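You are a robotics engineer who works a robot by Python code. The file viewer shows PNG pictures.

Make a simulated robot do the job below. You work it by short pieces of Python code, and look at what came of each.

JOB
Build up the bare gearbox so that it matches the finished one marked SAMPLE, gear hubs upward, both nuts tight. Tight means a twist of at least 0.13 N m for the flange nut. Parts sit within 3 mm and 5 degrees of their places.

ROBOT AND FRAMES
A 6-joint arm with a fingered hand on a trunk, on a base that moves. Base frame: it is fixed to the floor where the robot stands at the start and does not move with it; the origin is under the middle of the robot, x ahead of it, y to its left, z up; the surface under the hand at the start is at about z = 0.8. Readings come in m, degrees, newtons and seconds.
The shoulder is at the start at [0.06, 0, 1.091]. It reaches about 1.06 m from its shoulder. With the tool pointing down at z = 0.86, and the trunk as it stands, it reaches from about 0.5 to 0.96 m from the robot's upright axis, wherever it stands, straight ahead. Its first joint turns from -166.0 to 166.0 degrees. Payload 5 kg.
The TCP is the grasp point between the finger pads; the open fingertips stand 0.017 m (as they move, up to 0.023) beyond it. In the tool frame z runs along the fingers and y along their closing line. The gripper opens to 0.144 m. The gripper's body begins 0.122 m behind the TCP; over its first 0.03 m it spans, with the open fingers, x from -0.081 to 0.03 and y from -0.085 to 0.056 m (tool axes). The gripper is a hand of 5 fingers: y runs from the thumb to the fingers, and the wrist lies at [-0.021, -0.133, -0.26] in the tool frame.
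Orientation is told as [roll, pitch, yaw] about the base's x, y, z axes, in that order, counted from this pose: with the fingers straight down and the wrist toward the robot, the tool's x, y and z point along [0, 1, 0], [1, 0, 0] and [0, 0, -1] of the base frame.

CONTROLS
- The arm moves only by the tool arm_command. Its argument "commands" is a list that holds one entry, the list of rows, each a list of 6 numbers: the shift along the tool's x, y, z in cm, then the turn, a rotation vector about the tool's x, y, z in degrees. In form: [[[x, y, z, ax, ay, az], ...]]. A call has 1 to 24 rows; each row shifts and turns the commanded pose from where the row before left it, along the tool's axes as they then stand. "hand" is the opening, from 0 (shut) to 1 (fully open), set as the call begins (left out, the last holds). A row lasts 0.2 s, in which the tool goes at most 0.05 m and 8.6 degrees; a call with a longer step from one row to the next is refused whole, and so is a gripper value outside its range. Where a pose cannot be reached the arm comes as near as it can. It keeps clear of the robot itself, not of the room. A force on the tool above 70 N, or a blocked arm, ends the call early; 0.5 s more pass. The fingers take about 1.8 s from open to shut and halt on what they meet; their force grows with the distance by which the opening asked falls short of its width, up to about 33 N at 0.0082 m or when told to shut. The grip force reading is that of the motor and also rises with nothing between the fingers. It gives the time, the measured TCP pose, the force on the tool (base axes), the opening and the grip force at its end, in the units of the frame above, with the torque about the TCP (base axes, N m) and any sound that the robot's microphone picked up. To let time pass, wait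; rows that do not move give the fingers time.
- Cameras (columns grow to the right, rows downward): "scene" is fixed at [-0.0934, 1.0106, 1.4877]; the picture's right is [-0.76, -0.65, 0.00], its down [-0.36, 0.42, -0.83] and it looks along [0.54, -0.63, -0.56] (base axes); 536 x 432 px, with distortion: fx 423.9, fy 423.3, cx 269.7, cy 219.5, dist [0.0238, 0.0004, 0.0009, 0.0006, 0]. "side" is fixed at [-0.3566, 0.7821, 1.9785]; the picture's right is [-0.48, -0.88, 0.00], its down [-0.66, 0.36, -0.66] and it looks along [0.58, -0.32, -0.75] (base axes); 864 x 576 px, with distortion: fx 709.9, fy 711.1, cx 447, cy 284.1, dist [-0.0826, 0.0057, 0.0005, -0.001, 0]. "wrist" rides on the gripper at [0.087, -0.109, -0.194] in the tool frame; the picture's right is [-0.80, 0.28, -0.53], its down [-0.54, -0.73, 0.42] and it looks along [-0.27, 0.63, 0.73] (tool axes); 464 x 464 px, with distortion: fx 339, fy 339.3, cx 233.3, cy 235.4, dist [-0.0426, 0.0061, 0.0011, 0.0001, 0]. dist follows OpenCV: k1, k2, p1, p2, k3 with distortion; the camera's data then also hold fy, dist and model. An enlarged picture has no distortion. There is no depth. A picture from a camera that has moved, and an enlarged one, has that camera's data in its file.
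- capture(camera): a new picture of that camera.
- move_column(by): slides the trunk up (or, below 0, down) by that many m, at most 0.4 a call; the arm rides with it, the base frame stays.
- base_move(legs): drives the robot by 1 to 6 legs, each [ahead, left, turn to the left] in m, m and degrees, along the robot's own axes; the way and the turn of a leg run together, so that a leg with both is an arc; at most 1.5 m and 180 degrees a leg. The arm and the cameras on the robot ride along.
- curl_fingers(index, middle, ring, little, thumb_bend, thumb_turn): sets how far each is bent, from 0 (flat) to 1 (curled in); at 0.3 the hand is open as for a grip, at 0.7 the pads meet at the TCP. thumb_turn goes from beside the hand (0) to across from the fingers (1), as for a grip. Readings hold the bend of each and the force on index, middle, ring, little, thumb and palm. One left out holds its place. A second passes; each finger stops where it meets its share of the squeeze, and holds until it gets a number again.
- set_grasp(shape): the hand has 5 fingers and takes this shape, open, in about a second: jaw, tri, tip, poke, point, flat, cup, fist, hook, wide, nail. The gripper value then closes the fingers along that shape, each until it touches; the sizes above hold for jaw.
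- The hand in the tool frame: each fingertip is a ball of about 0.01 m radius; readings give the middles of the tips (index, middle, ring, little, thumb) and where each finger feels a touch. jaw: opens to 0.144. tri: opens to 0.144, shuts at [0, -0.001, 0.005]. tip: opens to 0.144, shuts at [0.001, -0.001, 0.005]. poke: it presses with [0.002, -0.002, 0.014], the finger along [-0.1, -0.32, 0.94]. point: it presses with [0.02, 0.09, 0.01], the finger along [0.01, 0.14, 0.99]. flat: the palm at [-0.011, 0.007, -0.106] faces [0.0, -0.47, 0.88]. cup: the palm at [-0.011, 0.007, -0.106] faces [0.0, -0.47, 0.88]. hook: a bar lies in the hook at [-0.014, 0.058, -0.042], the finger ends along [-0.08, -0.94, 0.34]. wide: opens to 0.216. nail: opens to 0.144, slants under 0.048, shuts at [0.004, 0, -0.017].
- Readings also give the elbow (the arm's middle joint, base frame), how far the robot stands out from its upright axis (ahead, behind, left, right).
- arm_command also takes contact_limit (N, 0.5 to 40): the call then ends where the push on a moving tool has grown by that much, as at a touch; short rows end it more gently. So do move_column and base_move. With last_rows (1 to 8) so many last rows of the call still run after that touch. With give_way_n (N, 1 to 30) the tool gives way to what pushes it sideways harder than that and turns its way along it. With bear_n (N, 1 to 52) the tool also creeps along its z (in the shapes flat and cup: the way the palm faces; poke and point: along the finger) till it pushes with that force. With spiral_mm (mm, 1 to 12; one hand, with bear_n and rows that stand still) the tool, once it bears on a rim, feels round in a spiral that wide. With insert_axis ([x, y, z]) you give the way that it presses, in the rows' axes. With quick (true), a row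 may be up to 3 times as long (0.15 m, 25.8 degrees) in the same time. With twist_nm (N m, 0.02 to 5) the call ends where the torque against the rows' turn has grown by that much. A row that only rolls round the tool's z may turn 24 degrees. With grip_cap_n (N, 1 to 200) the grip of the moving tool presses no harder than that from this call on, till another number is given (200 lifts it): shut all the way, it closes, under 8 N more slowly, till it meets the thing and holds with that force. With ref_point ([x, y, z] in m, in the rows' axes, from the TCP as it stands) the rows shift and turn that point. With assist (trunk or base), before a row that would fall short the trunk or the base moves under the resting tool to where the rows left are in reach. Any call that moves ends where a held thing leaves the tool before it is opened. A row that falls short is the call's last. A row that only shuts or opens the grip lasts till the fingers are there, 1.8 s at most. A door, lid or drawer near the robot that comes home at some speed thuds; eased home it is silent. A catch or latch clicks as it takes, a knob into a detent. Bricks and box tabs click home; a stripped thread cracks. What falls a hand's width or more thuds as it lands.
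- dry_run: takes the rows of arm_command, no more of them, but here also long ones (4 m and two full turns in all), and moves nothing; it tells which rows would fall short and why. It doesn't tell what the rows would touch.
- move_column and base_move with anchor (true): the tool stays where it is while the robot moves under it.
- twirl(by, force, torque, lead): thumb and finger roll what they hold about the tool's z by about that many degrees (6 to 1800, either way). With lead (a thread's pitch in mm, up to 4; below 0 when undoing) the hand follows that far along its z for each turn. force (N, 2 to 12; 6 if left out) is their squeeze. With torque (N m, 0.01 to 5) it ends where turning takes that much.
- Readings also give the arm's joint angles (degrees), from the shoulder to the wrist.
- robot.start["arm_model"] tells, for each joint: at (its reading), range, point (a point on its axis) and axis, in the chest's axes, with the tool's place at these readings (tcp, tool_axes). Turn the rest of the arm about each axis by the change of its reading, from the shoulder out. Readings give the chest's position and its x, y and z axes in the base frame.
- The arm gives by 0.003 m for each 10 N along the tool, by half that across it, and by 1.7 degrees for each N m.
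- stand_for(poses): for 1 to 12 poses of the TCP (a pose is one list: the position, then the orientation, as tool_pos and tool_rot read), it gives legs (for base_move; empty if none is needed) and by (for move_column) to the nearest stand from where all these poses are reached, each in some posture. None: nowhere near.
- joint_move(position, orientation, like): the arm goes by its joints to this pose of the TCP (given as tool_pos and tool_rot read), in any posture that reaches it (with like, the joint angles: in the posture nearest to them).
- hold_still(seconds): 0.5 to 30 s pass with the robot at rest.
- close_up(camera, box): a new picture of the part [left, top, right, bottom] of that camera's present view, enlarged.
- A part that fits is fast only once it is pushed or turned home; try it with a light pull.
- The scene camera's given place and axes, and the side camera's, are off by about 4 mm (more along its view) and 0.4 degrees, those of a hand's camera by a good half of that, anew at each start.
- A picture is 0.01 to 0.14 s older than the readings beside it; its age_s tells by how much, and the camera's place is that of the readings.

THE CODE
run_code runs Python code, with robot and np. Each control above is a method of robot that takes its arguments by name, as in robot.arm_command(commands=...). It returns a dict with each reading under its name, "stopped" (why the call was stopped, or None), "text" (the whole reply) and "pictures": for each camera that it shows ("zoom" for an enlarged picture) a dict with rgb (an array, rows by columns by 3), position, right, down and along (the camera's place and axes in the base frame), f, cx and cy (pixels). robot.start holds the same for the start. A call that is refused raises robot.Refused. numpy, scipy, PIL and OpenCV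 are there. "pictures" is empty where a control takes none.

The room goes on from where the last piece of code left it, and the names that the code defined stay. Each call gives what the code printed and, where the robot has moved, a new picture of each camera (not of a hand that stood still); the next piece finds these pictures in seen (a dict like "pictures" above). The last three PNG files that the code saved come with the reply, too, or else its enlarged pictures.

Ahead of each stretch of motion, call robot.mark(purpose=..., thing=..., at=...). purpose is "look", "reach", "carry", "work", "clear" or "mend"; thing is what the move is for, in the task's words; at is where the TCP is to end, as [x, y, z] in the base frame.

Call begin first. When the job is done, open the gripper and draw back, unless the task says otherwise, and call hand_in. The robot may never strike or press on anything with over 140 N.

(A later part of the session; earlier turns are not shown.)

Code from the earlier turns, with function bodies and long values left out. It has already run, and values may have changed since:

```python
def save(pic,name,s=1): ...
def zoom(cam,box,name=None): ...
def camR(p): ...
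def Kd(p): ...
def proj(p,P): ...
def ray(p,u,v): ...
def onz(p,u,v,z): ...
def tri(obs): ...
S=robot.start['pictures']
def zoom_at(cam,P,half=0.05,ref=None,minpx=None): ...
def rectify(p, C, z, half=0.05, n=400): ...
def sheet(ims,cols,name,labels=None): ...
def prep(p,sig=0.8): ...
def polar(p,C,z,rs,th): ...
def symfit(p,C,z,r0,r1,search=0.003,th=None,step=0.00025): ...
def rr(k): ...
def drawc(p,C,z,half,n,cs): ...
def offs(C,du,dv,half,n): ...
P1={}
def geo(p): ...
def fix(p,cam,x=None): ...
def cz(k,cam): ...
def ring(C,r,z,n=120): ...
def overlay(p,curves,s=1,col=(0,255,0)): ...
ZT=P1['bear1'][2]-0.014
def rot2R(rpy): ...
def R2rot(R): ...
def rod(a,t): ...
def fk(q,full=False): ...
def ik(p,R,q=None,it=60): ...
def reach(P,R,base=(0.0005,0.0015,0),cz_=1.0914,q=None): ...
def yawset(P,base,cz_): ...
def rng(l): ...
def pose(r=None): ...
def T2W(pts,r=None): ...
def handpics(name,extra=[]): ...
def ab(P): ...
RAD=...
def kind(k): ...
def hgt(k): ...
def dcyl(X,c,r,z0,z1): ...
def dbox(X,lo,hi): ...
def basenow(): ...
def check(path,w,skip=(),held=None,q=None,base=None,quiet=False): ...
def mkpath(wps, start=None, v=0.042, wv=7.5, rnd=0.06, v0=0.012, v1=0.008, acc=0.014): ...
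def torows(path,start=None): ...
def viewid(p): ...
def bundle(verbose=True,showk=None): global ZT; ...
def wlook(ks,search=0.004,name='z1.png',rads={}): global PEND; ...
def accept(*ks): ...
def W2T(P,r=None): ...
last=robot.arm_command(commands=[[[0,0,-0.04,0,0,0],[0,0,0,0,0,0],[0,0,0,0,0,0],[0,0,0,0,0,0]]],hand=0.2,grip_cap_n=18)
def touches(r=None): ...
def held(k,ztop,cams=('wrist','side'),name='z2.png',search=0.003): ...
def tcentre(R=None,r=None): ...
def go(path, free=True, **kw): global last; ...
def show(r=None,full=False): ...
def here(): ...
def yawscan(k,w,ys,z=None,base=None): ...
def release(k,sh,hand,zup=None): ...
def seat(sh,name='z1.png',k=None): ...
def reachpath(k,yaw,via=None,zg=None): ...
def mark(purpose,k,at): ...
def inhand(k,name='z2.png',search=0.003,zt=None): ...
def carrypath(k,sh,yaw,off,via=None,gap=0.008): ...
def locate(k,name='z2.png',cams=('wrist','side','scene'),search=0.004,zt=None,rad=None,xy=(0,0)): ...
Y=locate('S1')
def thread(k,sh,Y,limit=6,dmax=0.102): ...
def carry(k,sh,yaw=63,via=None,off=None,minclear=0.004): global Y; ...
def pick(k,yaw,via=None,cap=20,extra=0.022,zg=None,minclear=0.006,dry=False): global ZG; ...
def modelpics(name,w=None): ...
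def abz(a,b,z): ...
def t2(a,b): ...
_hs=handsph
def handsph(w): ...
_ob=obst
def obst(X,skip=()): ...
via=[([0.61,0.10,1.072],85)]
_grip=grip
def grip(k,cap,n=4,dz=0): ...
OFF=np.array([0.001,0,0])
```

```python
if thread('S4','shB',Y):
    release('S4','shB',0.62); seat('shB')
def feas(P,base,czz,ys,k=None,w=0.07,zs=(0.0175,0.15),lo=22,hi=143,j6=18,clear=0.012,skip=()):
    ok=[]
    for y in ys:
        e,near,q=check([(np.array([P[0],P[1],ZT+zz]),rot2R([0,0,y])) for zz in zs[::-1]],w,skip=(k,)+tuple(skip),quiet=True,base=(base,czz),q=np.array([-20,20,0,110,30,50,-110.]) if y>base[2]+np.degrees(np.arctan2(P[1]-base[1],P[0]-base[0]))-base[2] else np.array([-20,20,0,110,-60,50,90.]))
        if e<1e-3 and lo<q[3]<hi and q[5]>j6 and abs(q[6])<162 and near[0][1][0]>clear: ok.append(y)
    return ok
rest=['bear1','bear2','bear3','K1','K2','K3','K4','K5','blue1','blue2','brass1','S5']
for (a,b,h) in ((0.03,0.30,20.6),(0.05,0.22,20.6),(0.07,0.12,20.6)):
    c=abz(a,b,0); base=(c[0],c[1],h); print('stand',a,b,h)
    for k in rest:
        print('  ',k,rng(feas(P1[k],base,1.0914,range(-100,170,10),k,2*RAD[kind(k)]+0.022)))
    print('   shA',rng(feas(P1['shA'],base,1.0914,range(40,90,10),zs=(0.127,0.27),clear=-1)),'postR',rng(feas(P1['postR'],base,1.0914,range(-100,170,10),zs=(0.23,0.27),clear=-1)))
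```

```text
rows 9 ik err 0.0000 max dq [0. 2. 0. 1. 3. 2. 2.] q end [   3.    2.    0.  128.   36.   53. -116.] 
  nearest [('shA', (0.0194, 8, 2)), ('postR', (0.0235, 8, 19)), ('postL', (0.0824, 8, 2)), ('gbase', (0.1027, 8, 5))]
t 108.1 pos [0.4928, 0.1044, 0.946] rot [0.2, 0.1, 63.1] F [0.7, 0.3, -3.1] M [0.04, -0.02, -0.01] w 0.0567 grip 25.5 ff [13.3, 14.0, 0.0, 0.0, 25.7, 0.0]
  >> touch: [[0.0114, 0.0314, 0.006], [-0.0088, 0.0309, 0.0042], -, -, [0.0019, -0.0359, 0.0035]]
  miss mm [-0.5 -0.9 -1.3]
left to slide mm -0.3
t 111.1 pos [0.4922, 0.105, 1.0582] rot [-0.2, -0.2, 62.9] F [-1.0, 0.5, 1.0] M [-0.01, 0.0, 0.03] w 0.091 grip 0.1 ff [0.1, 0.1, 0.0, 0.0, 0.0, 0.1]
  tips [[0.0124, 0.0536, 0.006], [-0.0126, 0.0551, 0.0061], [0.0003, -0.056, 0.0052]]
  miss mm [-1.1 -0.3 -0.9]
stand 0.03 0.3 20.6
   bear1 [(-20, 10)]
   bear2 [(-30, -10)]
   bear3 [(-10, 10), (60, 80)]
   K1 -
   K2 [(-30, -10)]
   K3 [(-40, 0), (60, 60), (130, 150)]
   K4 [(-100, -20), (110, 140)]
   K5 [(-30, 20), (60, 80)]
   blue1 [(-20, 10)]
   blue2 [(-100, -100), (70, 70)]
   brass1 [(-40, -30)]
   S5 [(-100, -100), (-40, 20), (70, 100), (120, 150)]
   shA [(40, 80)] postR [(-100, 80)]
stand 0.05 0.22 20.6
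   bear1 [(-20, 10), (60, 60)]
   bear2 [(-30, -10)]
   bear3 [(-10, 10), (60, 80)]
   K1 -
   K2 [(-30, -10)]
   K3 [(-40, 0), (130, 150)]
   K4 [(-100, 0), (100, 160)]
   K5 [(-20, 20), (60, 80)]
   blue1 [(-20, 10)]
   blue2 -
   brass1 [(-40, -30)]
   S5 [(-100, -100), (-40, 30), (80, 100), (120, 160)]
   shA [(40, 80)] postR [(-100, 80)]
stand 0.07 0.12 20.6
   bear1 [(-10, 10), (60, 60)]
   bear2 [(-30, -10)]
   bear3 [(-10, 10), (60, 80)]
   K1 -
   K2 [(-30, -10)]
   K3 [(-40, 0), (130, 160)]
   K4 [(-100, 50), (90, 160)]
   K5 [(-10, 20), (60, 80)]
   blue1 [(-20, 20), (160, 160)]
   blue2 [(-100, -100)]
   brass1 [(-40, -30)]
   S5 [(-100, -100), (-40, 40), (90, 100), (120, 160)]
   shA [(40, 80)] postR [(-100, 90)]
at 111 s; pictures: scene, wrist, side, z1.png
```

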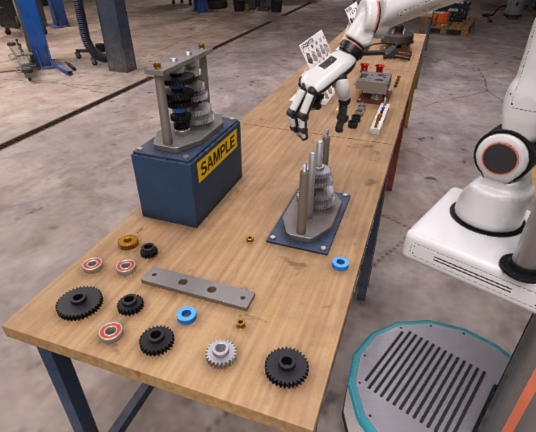

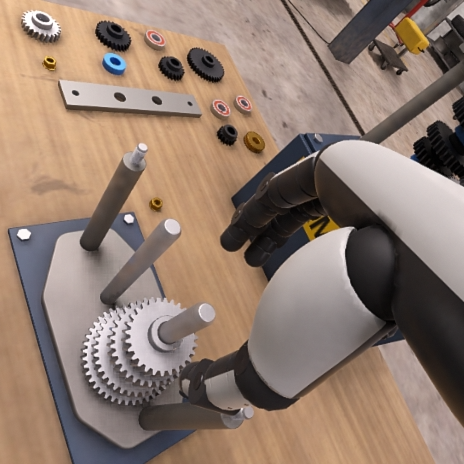

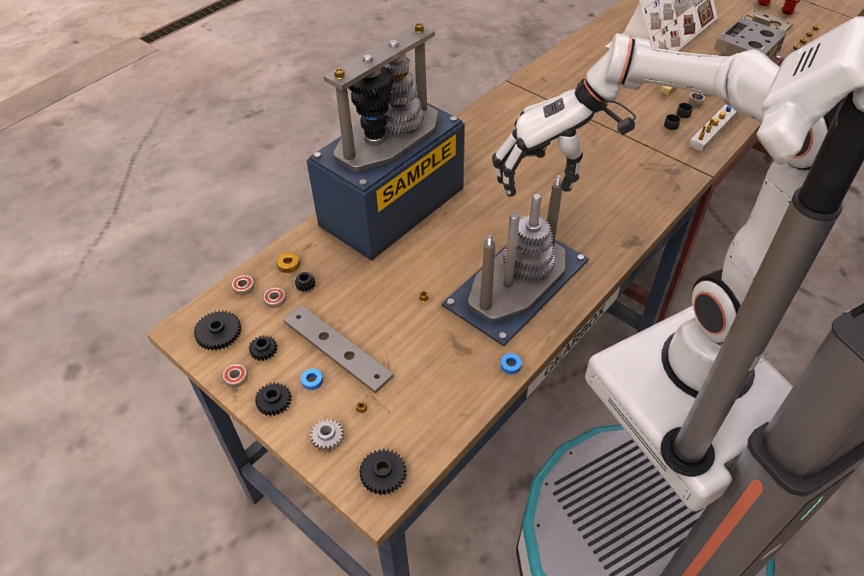

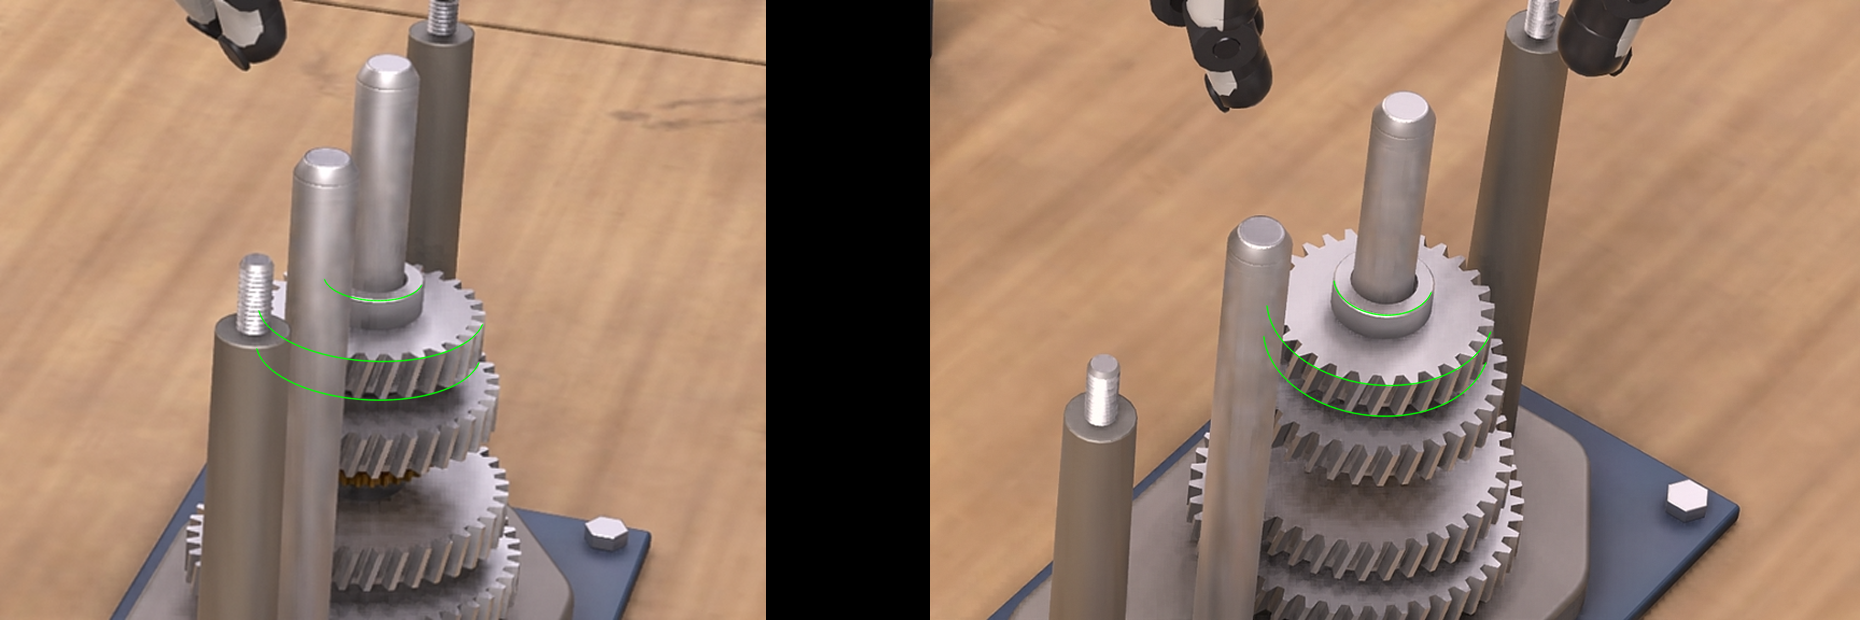

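```python
def clearance(k,y,w,gone=()):
    H=handsph(w); R=rot2R([0,0,y]); X=H[:,:3]@R.T+[P1[k][0],P1[k][1],ZT+0.017]
    D={n:(d-H[:,3]).min() for n,d in obst(X,(k,)+tuple(gone)).items() if n not in gone}
    n=min(D,key=D.get); return D[n],n
order=['bear2','K1','K2','blue2','K3','K4','blue1','brass1','S5','K5','bear1','bear3']
ys=list(range(-60,170,10)); print('      ',*['%4d'%y for y in ys])
for i,k in enumerate(order):
    print('%6s'%k,*['%4d'%round(1000*clearance(k,y,2*RAD[kind(k)]+0.016,order[:i])[0]) for y in ys])
def jtab(a,b,h,czz):
    c=abz(a,b,0); base=(c[0],c[1],h); print('stand',a,b,h,czz,' (J6, or x where out of reach, e where the elbow is near a limit)')
    for k in order+['shA','postR']:
        row=[]; P=P1[k]; z=ZT+0.017 if k in order else 0.93 if k=='shA' else 1.03
        az=np.degrees(np.arctan2(P[1]-c[1],P[0]-c[0]))
        for y in ys:
            q,e,s=reach([P[0],P[1],z],rot2R([0,0,y]),base,czz,np.array([h-az,30,0,100,40,40,-100.]) if y>az else np.array([h-az,30,0,100,-60,40,90.]))
            row.append('   x' if e>1e-3 or abs(q[6])>165 else '   e' if not 20<q[3]<144 else '%4d'%abs(q[5]))
        print('%6s'%k,*row)
jtab(0.03,0.30,20.6,1.0914); jtab(0.03,0.30,20.6,0.97)
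```

```text
-60  -50  -40  -30  -20  -10    0   10   20   30   40   50   60   70   80   90  100  110  120  130  140  150  160
 bear2   -3    3    8   15   15   16   10    6    5    6    7    7    8    9    4    1    0    1    6   12   19   14   11
    K1   23   16    9    4    0   -2    0    2   -1   -1    1    5   11    0  -10  -20  -23  -22  -16  -13  -19  -21  -18
    K2    1    3    8   15   22   17   11    7    6    6    7    7    7   10    7    2    0    1    3    0    0    4   10
 blue2    8    2   -4   -5    1    0   -5   -4    3   10   17   24   31   37   43   40   33   27   20   13    0   -9  -14
    K3    1    7   15   25   29   21   14   11   10    9    9   10   16    9    3   -1   -1    4   11   19   27   36   42
    K4   79   70   62   55   45   36   29   26   24   20   20   23   31   41   52   61   61   64   64   66   69   66   58
 blue1    9    9   10   11   13   18   24   30   37   43   37   31   25   20   16   13   11   11   11   13   15   18   22
brass1   33   39   43   46   42   40   40   42   45   34   23    9   -5  -19  -30  -37  -39  -36  -20  -29  -34  -34  -34
    S5    9   12   18   26   34   43   51   53   53   54   57   49   41   33   25   19   15   15   16   21   27   35   44
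    K5   26   26   21   20   24   29   28   30   35   43   53   64   61   57   58   62   52   42   34   29   28   30   26
 bear1   97   99  102  106   99   92   87   84   82   82   84   87   87   74   65   59   56   57   65   80   75   73   76
 bear3   84   84   86   90   96   99   99  100  102  106  108  111  112  106  101   96   94   92   93   94   97  102  107
stand 0.03 0.3 20.6 1.0914  (J6, or x where out of reach, e where the elbow is near a limit)
 bear2   95   80   68   57   47   37   29   22   18   20   27   35   45   56   67   82    x    x    x    x    x    x    x
    K1   82   71   60   50   40   31   22   17   16   21   29   38   48   59   70   84    x    x    x    x    x    x    x
    K2   90   79   69   59   49   40   30   21   13    9   13   21   30   39   49   59   69   80   92  106    x    x    x
 blue2    x    x    x    x    x    x    x    x    x    x    x    x   51   56   60    x    x    x    x    x    x    x    x
    K3   86   77   69   60   51   43   34   25   16    7    1    9   18   27   36   45   54   62   71   80   89   98    x
    K4   72   67   63   57   52    e    x    x    x    x    x    x    x    x    x    e   41   47   52   58   63   68    x
 blue1   76   68   60   52   44   36   27   19   11    4    7   15   23   32   40   48   57   65   73   81   89    x    x
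brass1    x    x   73   59   49   40   32   28   29   33   41   51   65    x    x    x    x    x    x    x    x    x    x
    S5   77   70   64   57   50   43   35   28   21   14    x   12   17   24   31   38   45   53   60   66   73   79    x
    K5    x    x    x   76   63   52   42   34   28   25   27   33   42   53   66    x    x    x    x    x    x    x    x
 bear1    x    x    x    x   64   52   43   37   34   35   41   51    x    x    x    x    x    x    x    x    x    x    x
 bear3  100   88   77   66   56   47   37   28   19   12   11   16   25   34   43   53   64   75   86  101    x    x    x
   shA   43   34   25   16   11   13   21   30   39   47   56   64   72   79   87   94    x    x    x    x    x    x    x
 postR   46   38   33   31   32   38   45   53   62   71   81   90  100  110  120    x    x    x    x    x    x    x    x
stand 0.03 0.3 20.6 0.97  (J6, or x where out of reach, e where the elbow is near a limit)
 bear2  109   92   79   67   57   48   40   34   32   34   39   46   55   66   78   95    x    x    x    x    x    x    x
    K1   94   81   70   60   50   41   34   30   30   34   40   49   58   69   81   96    x    x    x    x    x    x    x
    K2  102   90   79   69   59   50   41   32   26   24   26   32   40   49   59   69   80   91  104    e    x    x    x
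 blue2    x    x    x    x    x    x    x    x    x    x    x    e   68   73   78   83    x    x    x    x    x    x    x
    K3   99   89   80   71   62   52   43   34   26   19   17   21   28   37   46   55   64   73   82   92  101  111    x
    K4   91   86   80   75   68   61    e    x    x    x    x    x    x    x    x   46   53   60   67   73   79   84    x
 blue1   89   80   72   63   54   45   36   27   19   15   17   24   32   41   50   59   67   76   85   93  102    x    x
brass1    x    x   85   71   60   51   45   41   42   46   53   63    e    x    x    x    x    x    x    x    x    x    x
    S5   92   85   77   70   62   53   45   35   26   17   12   14   22   30   39   48   56   64   72   79   87   93    x
    K5    x    x    x   89   74   63   53   46   40   38   40   46   54   64   79    x    x    x    x    x    x    x    x
 bear1    x    x    x    x   78   64   55   49   47   49   54   65    x    x    x    x    x    x    x    x    x    x    x
 bear3  113   99   88   77   67   57   47   38   31   26   25   29   36   44   53   63   74   85   98  115    x    x    x
   shA   58   49   41   35   32   34   38   45   53   62   70   78   87   95  103  110    x    x    x    x    x    x    x
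 postR   62   56   52   50   51   56   62   69   78   87   97  107  119  132    x    x    x    x    x    x    x    x    x
at 111 s; pictures: none, as the robot has not moved
```

```python
allowed={'bear2':[-30,-20,-10,0,60,65,70],'K1':[-50,-45,58,60,62],'K2':[-30,-20,-10,0,60,70],'blue2':[40,50,60,70,80,90,100,110],'K3':[-30,-20,-10,0,10,60],'K4':[-40,-30,-20,80,90,100,110,120],
 'blue1':[0,10,50,60,70,80],'brass1':[-20,0,10,20,30,40],'S5':[0,10,60,70,80,90],'K5':[20,40,50,60,70],'bear1':[10,20,30,40,50,60],'shA':[56],'shB':[63]}
def margin(k,y,base,czz):
    P=P1[k]; c=base; az=np.degrees(np.arctan2(P[1]-c[1],P[0]-c[0])); m=99
    for z in ((ZT+0.017,ZT+0.14) if not k.startswith('sh') else (0.927,1.08)):
        q,e,s=reach([P[0],P[1],z],rot2R([0,0,y]),base,czz,np.array([c[2]-az,30,0,100,40,40,-100.]) if y>az else np.array([c[2]-az,30,0,100,-60,40,90.]))
        if e>1e-3: return -1
        m=min(m,(q[3]-15)/2,147-q[3],(abs(q[5])-10)/2,(172-abs(q[6]))/1.5)
    return m
res=[]
for czz in (0.95,1.02,1.0914):
  for a in (0.02,0.035,0.05):
    for b in (0.26,0.30,0.34,0.38):
        c=abz(a,b,0); base=(c[0],c[1],20.6)
        M={k:max((margin(k,y,base,czz),y) for y in allowed[k] if y>35 or k in('brass1','bear1')) for k in allowed}
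        w=min(M,key=lambda k:M[k][0]); res.append((round(M[w][0],1),w,a,b,czz,{k:(round(v[0]),v[1]) for k,v in M.items()}))
res.sort(key=lambda t:-t[0])
for r in res[:8]: print(r)
```

```text
(np.float64(11.2), 'bear1', 0.05, 0.38, 0.95, {'bear2': (17, 60), 'K1': (18, 58), 'K2': (23, 70), 'blue2': (16, 60), 'K3': (12, 60), 'K4': (11, 120), 'blue1': (24, 80), 'brass1': (15, 0), 'S5': (21, 90), 'K5': (18, 50), 'bear1': (11, 10), 'shA': (26, 56), 'shB': (12, 63)})
(np.float64(11.0), 'K3', 0.05, 0.34, 0.95, {'bear2': (19, 60), 'K1': (20, 58), 'K2': (21, 70), 'blue2': (14, 70), 'K3': (11, 60), 'K4': (11, 120), 'blue1': (22, 80), 'brass1': (16, 0), 'S5': (21, 90), 'K5': (18, 50), 'bear1': (11, 10), 'shA': (28, 56), 'shB': (19, 63)})
(np.float64(9.8), 'K3', 0.05, 0.3, 0.95, {'bear2': (19, 60), 'K1': (22, 58), 'K2': (20, 70), 'blue2': (12, 80), 'K3': (10, 60), 'K4': (12, 120), 'blue1': (21, 80), 'brass1': (17, 0), 'S5': (20, 90), 'K5': (17, 50), 'bear1': (10, 20), 'shA': (30, 56), 'shB': (22, 63)})
(np.float64(9.4), 'K3', 0.035, 0.38, 1.02, {'bear2': (19, 60), 'K1': (19, 58), 'K2': (20, 70), 'blue2': (15, 60), 'K3': (9, 60), 'K4': (11, 120), 'blue1': (21, 80), 'brass1': (14, 20), 'S5': (20, 90), 'K5': (16, 60), 'bear1': (13, 10), 'shA': (26, 56), 'shB': (19, 63)})
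(np.float64(8.8), 'K3', 0.05, 0.26, 0.95, {'bear2': (20, 60), 'K1': (22, 60), 'K2': (19, 70), 'blue2': (10, 90), 'K3': (9, 60), 'K4': (14, 120), 'blue1': (19, 80), 'brass1': (17, 0), 'S5': (18, 90), 'K5': (15, 50), 'bear1': (9, 20), 'shA': (32, 56), 'shB': (24, 63)})
(np.float64(8.2), 'K4', 0.05, 0.38, 1.02, {'bear2': (21, 60), 'K1': (22, 58), 'K2': (19, 70), 'blue2': (13, 60), 'K3': (9, 60), 'K4': (8, 120), 'blue1': (21, 80), 'brass1': (18, -20), 'S5': (18, 90), 'K5': (19, 60), 'bear1': (15, 30), 'shA': (25, 56), 'shB': (19, 63)})
(np.float64(7.9), 'K3', 0.035, 0.34, 1.02, {'bear2': (20, 60), 'K1': (22, 58), 'K2': (18, 70), 'blue2': (13, 70), 'K3': (8, 60), 'K4': (11, 120), 'blue1': (19, 80), 'brass1': (15, 30), 'S5': (18, 90), 'K5': (16, 60), 'bear1': (13, 10), 'shA': (28, 56), 'shB': (21, 63)})
(np.float64(7.8), 'bear1', 0.02, 0.38, 1.02, {'bear2': (15, 60), 'K1': (16, 58), 'K2': (21, 70), 'blue2': (16, 60), 'K3': (10, 60), 'K4': (13, 120), 'blue1': (21, 80), 'brass1': (13, 0), 'S5': (20, 90), 'K5': (17, 50), 'bear1': (8, 10), 'shA': (27, 56), 'shB': (18, 63)})
at 111 s; pictures: none, as the robot has not moved
```

```python
ps=fix(S['side'],'side'); pc=fix(S['scene'],'scene')
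cA=onz(ps,380,541,ZT); print('corner',ab(cA))
def boxl(a0,a1,b0,b1,z0,z1):
    c=[(a0,b0),(a1,b0),(a1,b1),(a0,b1),(a0,b0)]
    return [np.array([abz(a,b,z) for a,b in c]) for z in (z0,z1)]+[np.array([abz(a,b,z0),abz(a,b,z1)]) for a,b in c[:4]]
a0,b0=ab(cA)
cv=boxl(a0+0.03,a0+0.08,b0-0.08,b0-0.03,0,0.76)
c=abz(0.04,0.30,0)
cv+=[ring([0.0034,0.0016],0.319,0.3),ring(c,0.319,0.3)]
p=fix(zoom('side',[180,330,720,576]),'side'); save(overlay(p,cv,1.3),'z1.png')
order=['brass1','bear2','K1','K2','blue2','K3','K4','blue1','S5','K5','bear1','bear3']
ys=list(range(0,130,10)); print('      ',*['%4d'%y for y in ys])
for i,k in enumerate(order):
    print('%6s'%k,*['%4d'%round(1000*clearance(k,y,2*RAD[kind(k)]+0.016,order[:i])[0]) for y in ys])
for k in ('bear1','bear3'): print('%6s'%k,*['%4d'%round(1000*clearance(k,y,2*RAD[kind(k)]+0.016,['brass1'])[0]) for y in ys])
print('%6s'%'K1',*['%4d'%round(1000*clearance('K1',y,0.06,['brass1'])[0]) for y in ys])
jtab(0.04,0.30,20.6,1.0)
```

```text
corner [0.3263 0.5813]
          0   10   20   30   40   50   60   70   80   90  100  110  120
brass1    1    0    1    5   12    9   -5  -19  -30  -37  -39  -36  -20
 bear2   10    6    5    6    7    7    8    9    4    1    0    1    6
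    K1   25   32   39   47   42   31   13    0  -10  -20  -23  -22  -16
    K2   11    7    6    6    7    7    7   10    7    2    0    1    3
 blue2   -5   -4    3   10   17   24   31   37   43   40   33   27   20
    K3   14   11   10    9    9   10   16    9    3   -1   -1    4   11
    K4   29   26   24   20   20   23   31   41   52   61   61   64   64
 blue1   24   30   37   43   37   31   25   20   16   13   11   11   11
    S5   51   53   53   54   57   49   41   33   25   19   15   15   16
    K5   28   30   35   43   53   64   61   57   58   62   52   42   34
 bear1   87   84   82   82   84   87   87   74   65   59   56   57   65
 bear3   99  100  102  106  108  111  112  106  101   96   94   92   93
 bear1   21   16   11    9    9   11   14   19   26   31   26   22   20
 bear3   16   15   14   13   13   16   20   23   16   10    5    2    1
    K1   25   32   30   23   15    9    3    0  -10  -20  -23  -22  -16
stand 0.04 0.3 20.6 1.0  (J6, or x where out of reach, e where the elbow is near a limit)
brass1   39   36   36   40   47   57   69    x    x    x    x    x    x
 bear2   36   30   27   29   34   42   51   61   73   87    x    x    x
    K1   30   25   25   29   36   45   54   65   76   89    e    x    x
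    K2   37   29   22   19   22   28   36   45   55   65   75   86   98
 blue2    x    x    x    x    x    e   64   69   74   79    x    x    x
    K3   40   31   22   15   12   16   24   33   42   51   60   69   78
    K4    x    x    x    x    x    x    x    x    x    e   49   56   63
 blue1   33   24   15    9   12   20   29   38   47   55   64   72   81
    S5   42   33   23   14    6    9   18   27   36   44   53   60   68
    K5   49   41   35   33   35   40   48   58   71    x    x    x    x
 bear1   49   43   41   42   47   56    e    x    x    x    x    x    x
 bear3   44   35   27   22   21   24   32   40   50   59   70   81   92
   shA   34   42   50   58   67   75   83   91   99  106    x    x    x
 postR   58   66   74   83   93  103  113  125    x    x    x    x    x
at 111 s; pictures: z1.png
```

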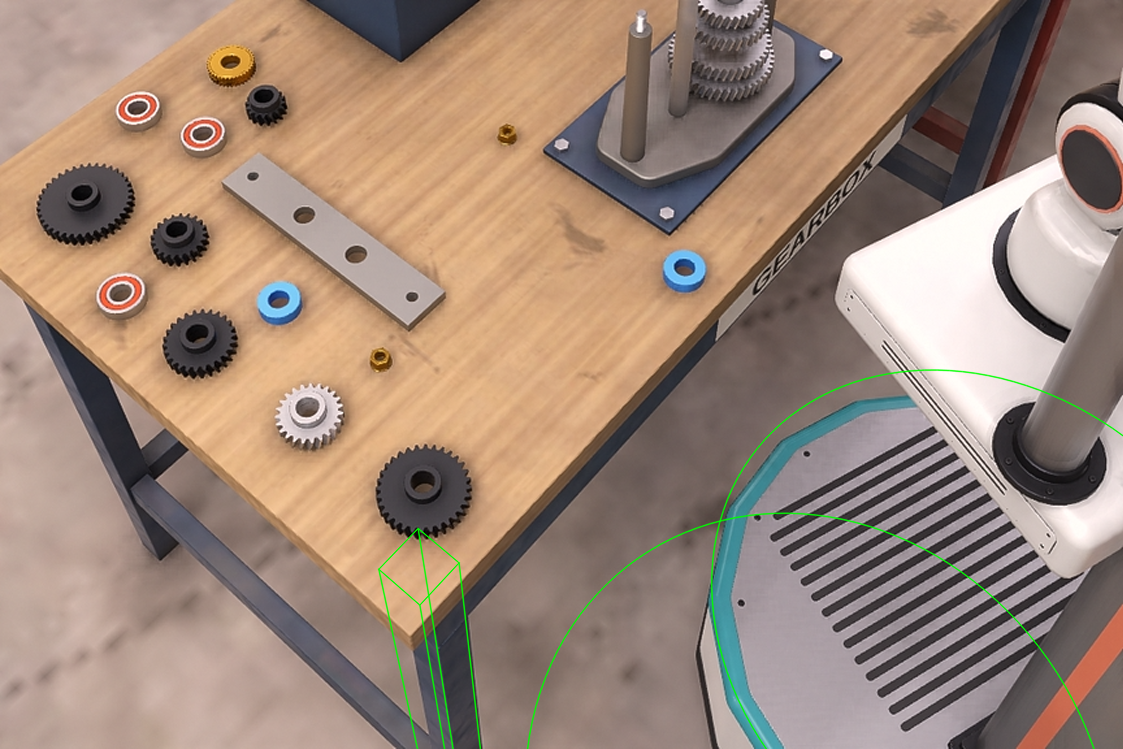

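```python
c=abz(0.042,0.312,0); base=(c[0]-0.003,c[1],0)
print({k:max((round(margin(k,y,base,1.0)),y) for y in allowed[k] if y>35 or k in('brass1','bear1')) for k in allowed})
b=last['robot x, y, heading']; leg=[float(c[0]-b[0]),float(c[1]-b[1]),0.0]; print(leg)
p,_=here()
mark('reach','brass1',[p[0]+leg[0],p[1]+leg[1],p[2]])
last=robot.base_move(legs=[leg]); show(); print(last['robot x, y, heading'],last['chest position'],last['chest axes'])
if not last['stopped']:
    p,_=pose(); mark('reach','brass1',[p[0],p[1],p[2]-0.09])
    last=robot.move_column(by=-0.09); show(); print(last['robot x, y, heading'],last['chest position'],last['chest axes'])
CMD=list(pose()); CV=[1.0]
```

```text
{'bear2': (20, 60), 'K1': (22, 60), 'K2': (18, 70), 'blue2': (10, 80), 'K3': (7, 60), 'K4': (12, 120), 'blue1': (18, 80), 'brass1': (15, 30), 'S5': (17, 90), 'K5': (16, 50), 'bear1': (10, 20), 'shA': (30, 56), 'shB': (23, 63)}
[-0.0738600938012301, 0.3052279243835571, 0.0]
t 113.3 pos [0.4191, 0.4117, 1.0575] rot [-0.2, 0.0, 63.1] F [-0.8, 0.2, 0.4] M [0.04, 0.02, 0.0] w 0.0911 grip 0.0 ff [0.1, 0.0, 0.0, 0.0, 0.1, 0.0]
[-0.0768, 0.3075, 0.4] [-0.0727, 0.3071, 1.0912] [[1.0, 0.003, -0.0006], [-0.003, 1.0, -0.0001], [0.0006, 0.0001, 1.0]]
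t 115.0 pos [0.4179, 0.413, 0.9692] rot [-0.2, 0.0, 63.1] F [-0.4, 0.1, 0.2] M [-0.01, -0.01, -0.02] w 0.0911 grip 0.0 ff [0.0, 0.0, 0.1, 0.0, 0.0, 0.0]
[-0.0769, 0.3076, 0.4] [-0.0738, 0.3063, 1.0004] [[1.0, 0.003, -0.0005], [-0.003, 1.0, -0.0005], [0.0005, 0.0005, 1.0]]
at 115 s; pictures: scene, wrist, side
```

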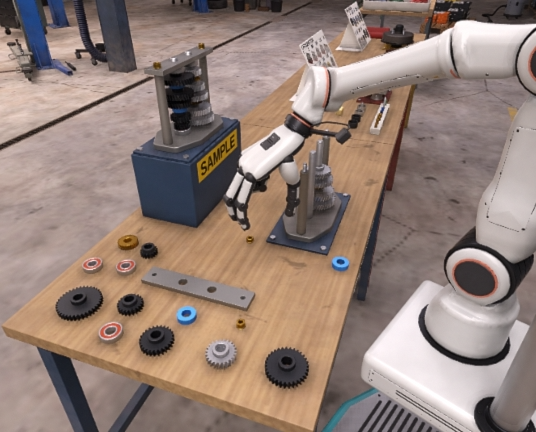

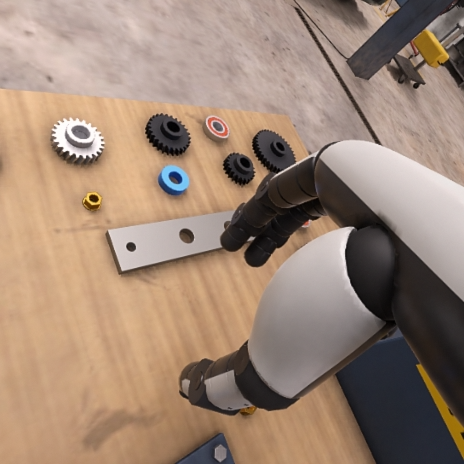

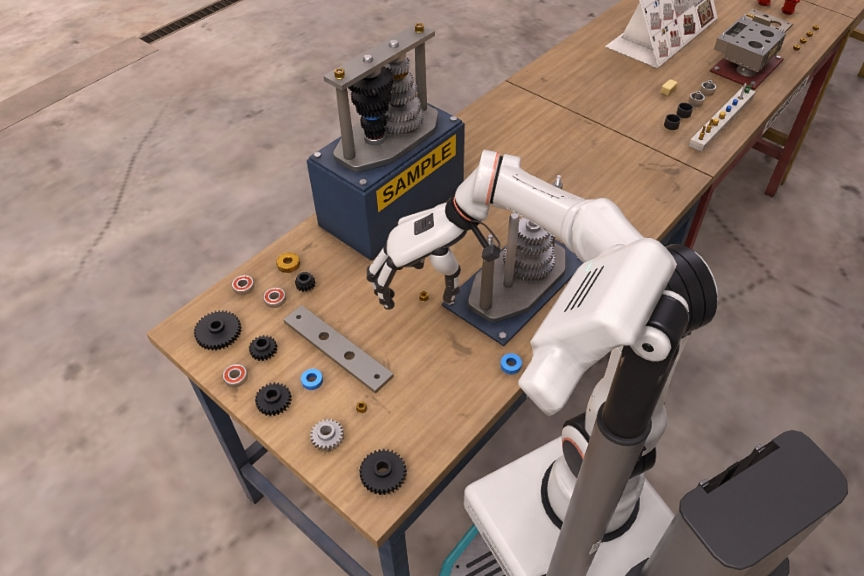

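```python
def basenow():
    c=last['chest position']; ax=last['chest axes']; return (c[0],c[1],float(np.degrees(np.arctan2(ax[0][1],ax[0][0])))),c[2]
q,e,s=reach(last['tool_pos'],rot2R(last['tool_rot']),*basenow(),np.array(last['joint angles'],float)); print(basenow(),q.round(1),last['joint angles'])
wlook(['S5','K3','blue1','bear3','K2','nut1','h3','h4'],search=0.005,rads={'h3':(0.009,0.013),'h4':(0.004,0.008)})
```

```text
((-0.0738, 0.3063, 0.17188682288001592), 1.0004) [   3.1   -6.6    0.   120.    22.5   66.9 -104.4] [3.6, -6.5, 0.0, 120.1, 22.6, 67.4, -105.2]
S5 off mm [-1.4 -0.5] [10.9, 15.7]
K3 off mm [-2.  -1.3] [10.3, 16.5]
blue1 off mm [-2.  -0.7] [10.3, 20.9]
bear3 off mm [-2.4 -1.2] [10.3, 13.9, 19.7, 23.3]
K2 off mm [-2.6 -0.8] [10.3, 16.5]
nut1 off mm [-1.5 -0.3] [5.5]
h3 off mm [-1.9 -0.4] [10.9]
h4 off mm [-1.7 -0.3] [5.9]
at 115 s; pictures: z1.png
```

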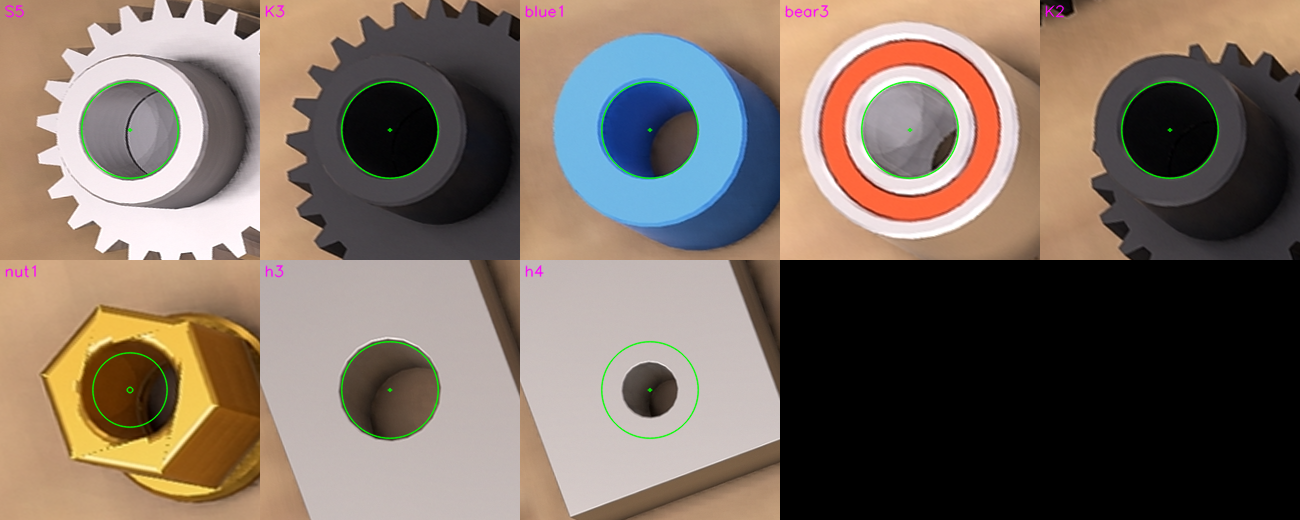

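```python
X=P1['brass1']
via=[([0.62,0.53,0.965],42)]
pick('brass1',38,via,extra=0.016,dry=True)
path=reachpath('brass1',38,via,zg=ZT+0.0166); print(robot.dry_run(commands=[torows(path,here())])['text'][:150])
print([ (y,clearance('brass1',y,0.068)) for y in (32,35,38,41,44)])
```

```text
rows 16 ik err 0.0000 max dq [ 3.  8.  0. 11.  3.  4.  8.] q end [-13.  56.   0.  52.  11.  47. -51.] 
  nearest [('K1', (0.0099, 15, 11)), ('sample', (0.0181, 15, 46)), ('bear1', (0.0501, 15, 1)), ('bear2', (0.0666, 15, 11))]
every row is in reach
fingertips at the last pose, as now bent (base frame): [[0.812, 0.606, 0.81], [0.828, 0.587, 0.81], [0.791, 0.53, 0.894], [0.799
[(32, (np.float64(0.0061241676481186905), 'K1')), (35, (np.float64(0.008019758069888507), 'K1')), (38, (np.float64(0.010090944466629528), 'K1')), (41, (np.float64(0.012306010622857855), 'K1')), (44, (np.float64(0.01463655044032127), 'K1'))]
at 115 s; pictures: scene, wrist, side
```

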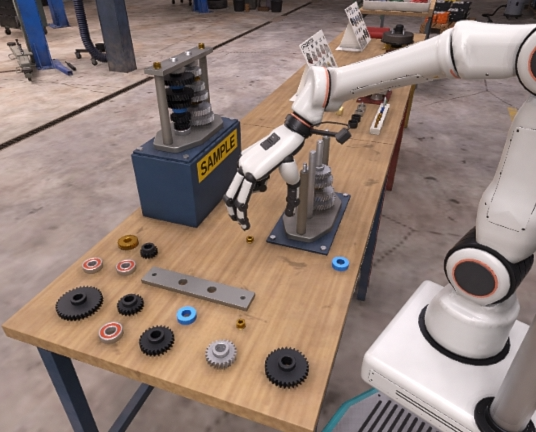

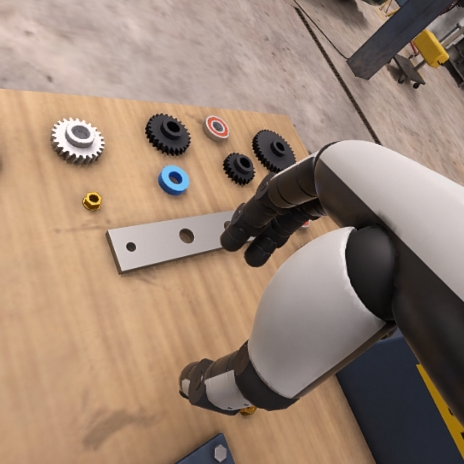

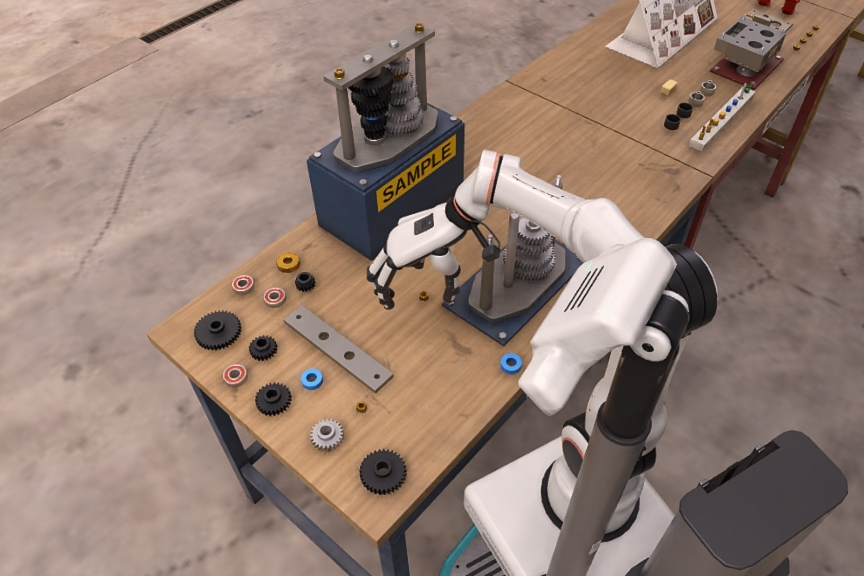

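```python
if pick('brass1',39,via,extra=0.016):
    p,_=here()
    carry('brass1','shB',via=[([p[0]-0.005,p[1],ZT+0.11],39),([0.62,0.48,1.03],46),([0.54,0.30,1.09],56)],off=OFF)
```

```text
rows 16 ik err 0.0000 max dq [ 3.  8.  0. 11.  3.  4.  8.] q end [-13.  56.   0.  52.  12.  47. -53.] 
  nearest [('K1', (0.0106, 15, 11)), ('sample', (0.0164, 15, 46)), ('bear1', (0.0492, 15, 1)), ('bear2', (0.0674, 15, 11))]
t 118.3 pos [0.7777, 0.5648, 0.8165] rot [0.0, 0.2, 39.2] F [0.4, -0.7, 2.7] M [-0.05, 0.09, 0.02] w 0.0678 grip 0.0 ff [0.0, 0.5, 0.0, 0.0, 2.4, 0.0]
  tips [[0.0117, 0.0431, 0.0053], [-0.0127, 0.0431, 0.0043], [0.0, -0.0457, 0.004]]
  >> touch: [-, [-0.0185, 0.0426, 0.0172], -, -, [0.0052, -0.0511, 0.0178]]
  miss mm [ 0.7  1.4 -0.2]
in tool mm [ 0.9 -1.9  2.5] [10.1, 11.1, 22.5, 23.1]
t 119.6 pos [0.7777, 0.5648, 0.8164] rot [0.0, 0.1, 39.2] F [-0.4, -0.1, 2.5] M [0.0, 0.08, -0.02] w 0.0447 grip 19.7 ff [10.7, 7.6, 0.1, 0.0, 18.9, 0.0]
  tips [[0.0124, 0.0316, 0.0044], [-0.0125, 0.0294, 0.0051], [-0.0005, -0.0325, 0.0043]]
  >> mean force: [-0.74, -0.31, 3.64]
  >> touch: [[0.0106, 0.0257, 0.0073], [-0.0092, 0.0218, 0.0051], -, -, [0.0009, -0.0267, 0.0053]]
  miss mm [ 0.3  0.6 -0.2]
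touch centre mm [ 5.5 -0.4] radius 26.6
rows 21 ik err 0.0000 max dq [5. 7. 0. 8. 3. 6. 7.] q end [  36.   20.    0.   76.    1.  110. -136.] 
  nearest [('shB', (0.0052, 20, 35)), ('K1', (0.0158, 0, 11)), ('sample', (0.0191, 0, 62)), ('shA', (0.0288, 20, 0))]
t 125.0 pos [0.4909, 0.1037, 1.0523] rot [0.2, -0.2, 62.9] F [0.9, 0.7, -1.0] M [-0.04, -0.02, -0.02] w 0.0417 grip 19.9 ff [9.7, 8.2, 0.0, 0.0, 17.5, 0.1]
  >> touch: [[0.009, 0.0242, 0.0046], [-0.0088, 0.0211, 0.0045], -, -, [0.0, -0.0251, 0.0046]]
  miss mm [-1.5 -0.1 -1.2]
located [0.4895 0.103  1.0488] in tool mm [ 0.9 -1.3  3.5] ['wrist', 'side', 'scene'] [0.6 0.1 0.2]
off shaft mm [-2.1 -1.3 19.7]
at 125 s; pictures: scene, wrist, side, z2.png
```

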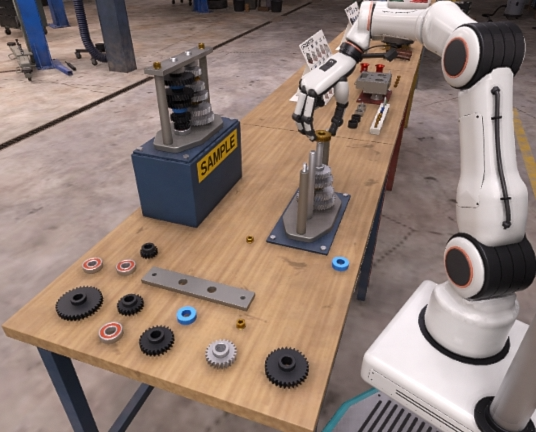

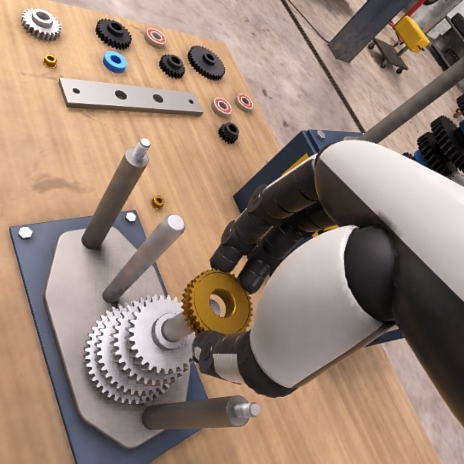

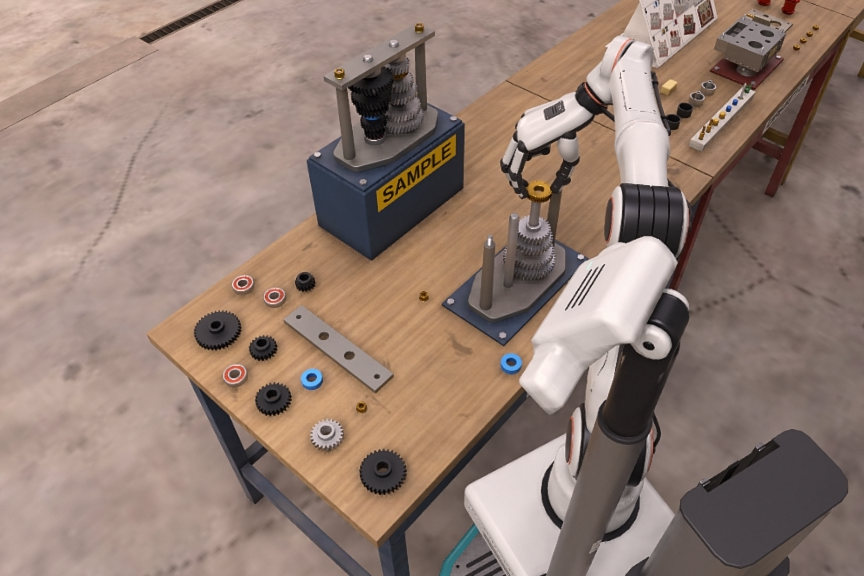

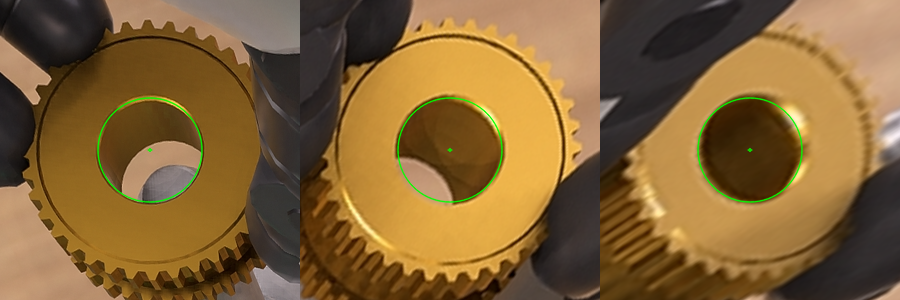

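```python
if thread('brass1','shB',Y):
    release('brass1','shB',0.48); seat('shB')
    pick('bear3',68,[([0.51,0.33,1.072],64),([0.53,0.62,1.0],68)],extra=0.018,dry=True)
```

```text
rows 8 ik err 0.0000 max dq [0. 0. 0. 2. 1. 2. 0.] q end [  35.   22.    0.   86.    7.   98. -137.] 
  nearest [('shA', (0.0191, 7, 2)), ('postR', (0.0308, 7, 19)), ('postL', (0.086, 7, 2)), ('gbase', (0.1287, 7, 5))]
t 128.7 pos [0.4947, 0.1046, 0.9722] rot [0.3, -0.2, 62.9] F [-1.6, -1.1, -1.4] M [0.03, 0.03, -0.03] w 0.0424 grip 20.2 ff [12.5, 10.6, 0.0, 0.0, 19.5, 0.0]
  >> touch: [[0.009, 0.024, 0.0053], [-0.0089, 0.0222, 0.0052], -, -, [0.0003, -0.0255, 0.0037]]
  miss mm [ 0.9 -0.5 -1. ]
left to slide mm -0.0
t 131.6 pos [0.4936, 0.1054, 1.0588] rot [0.2, -0.3, 62.9] F [-0.4, -1.3, 1.4] M [0.0, 0.03, -0.02] w 0.0694 grip 0.1 ff [0.0, 0.0, 0.0, 0.0, 0.0, 0.0]
  tips [[0.0127, 0.0447, 0.0055], [-0.0119, 0.0453, 0.0048], [-0.0002, -0.0465, 0.004]]
  miss mm [-0.2  0.3 -0.3]
rows 23 ik err 0.0000 max dq [5. 4. 0. 3. 4. 4. 5.] q end [-32.  38.   0.  84.  30.  39. -75.] 
  nearest [('shB', (0.0142, 1, 10)), ('shA', (0.0189, 3, 10)), ('K2', (0.0238, 22, 10)), ('K3', (0.024, 22, 11))]
at 132 s; pictures: scene, wrist, side, z1.png
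```

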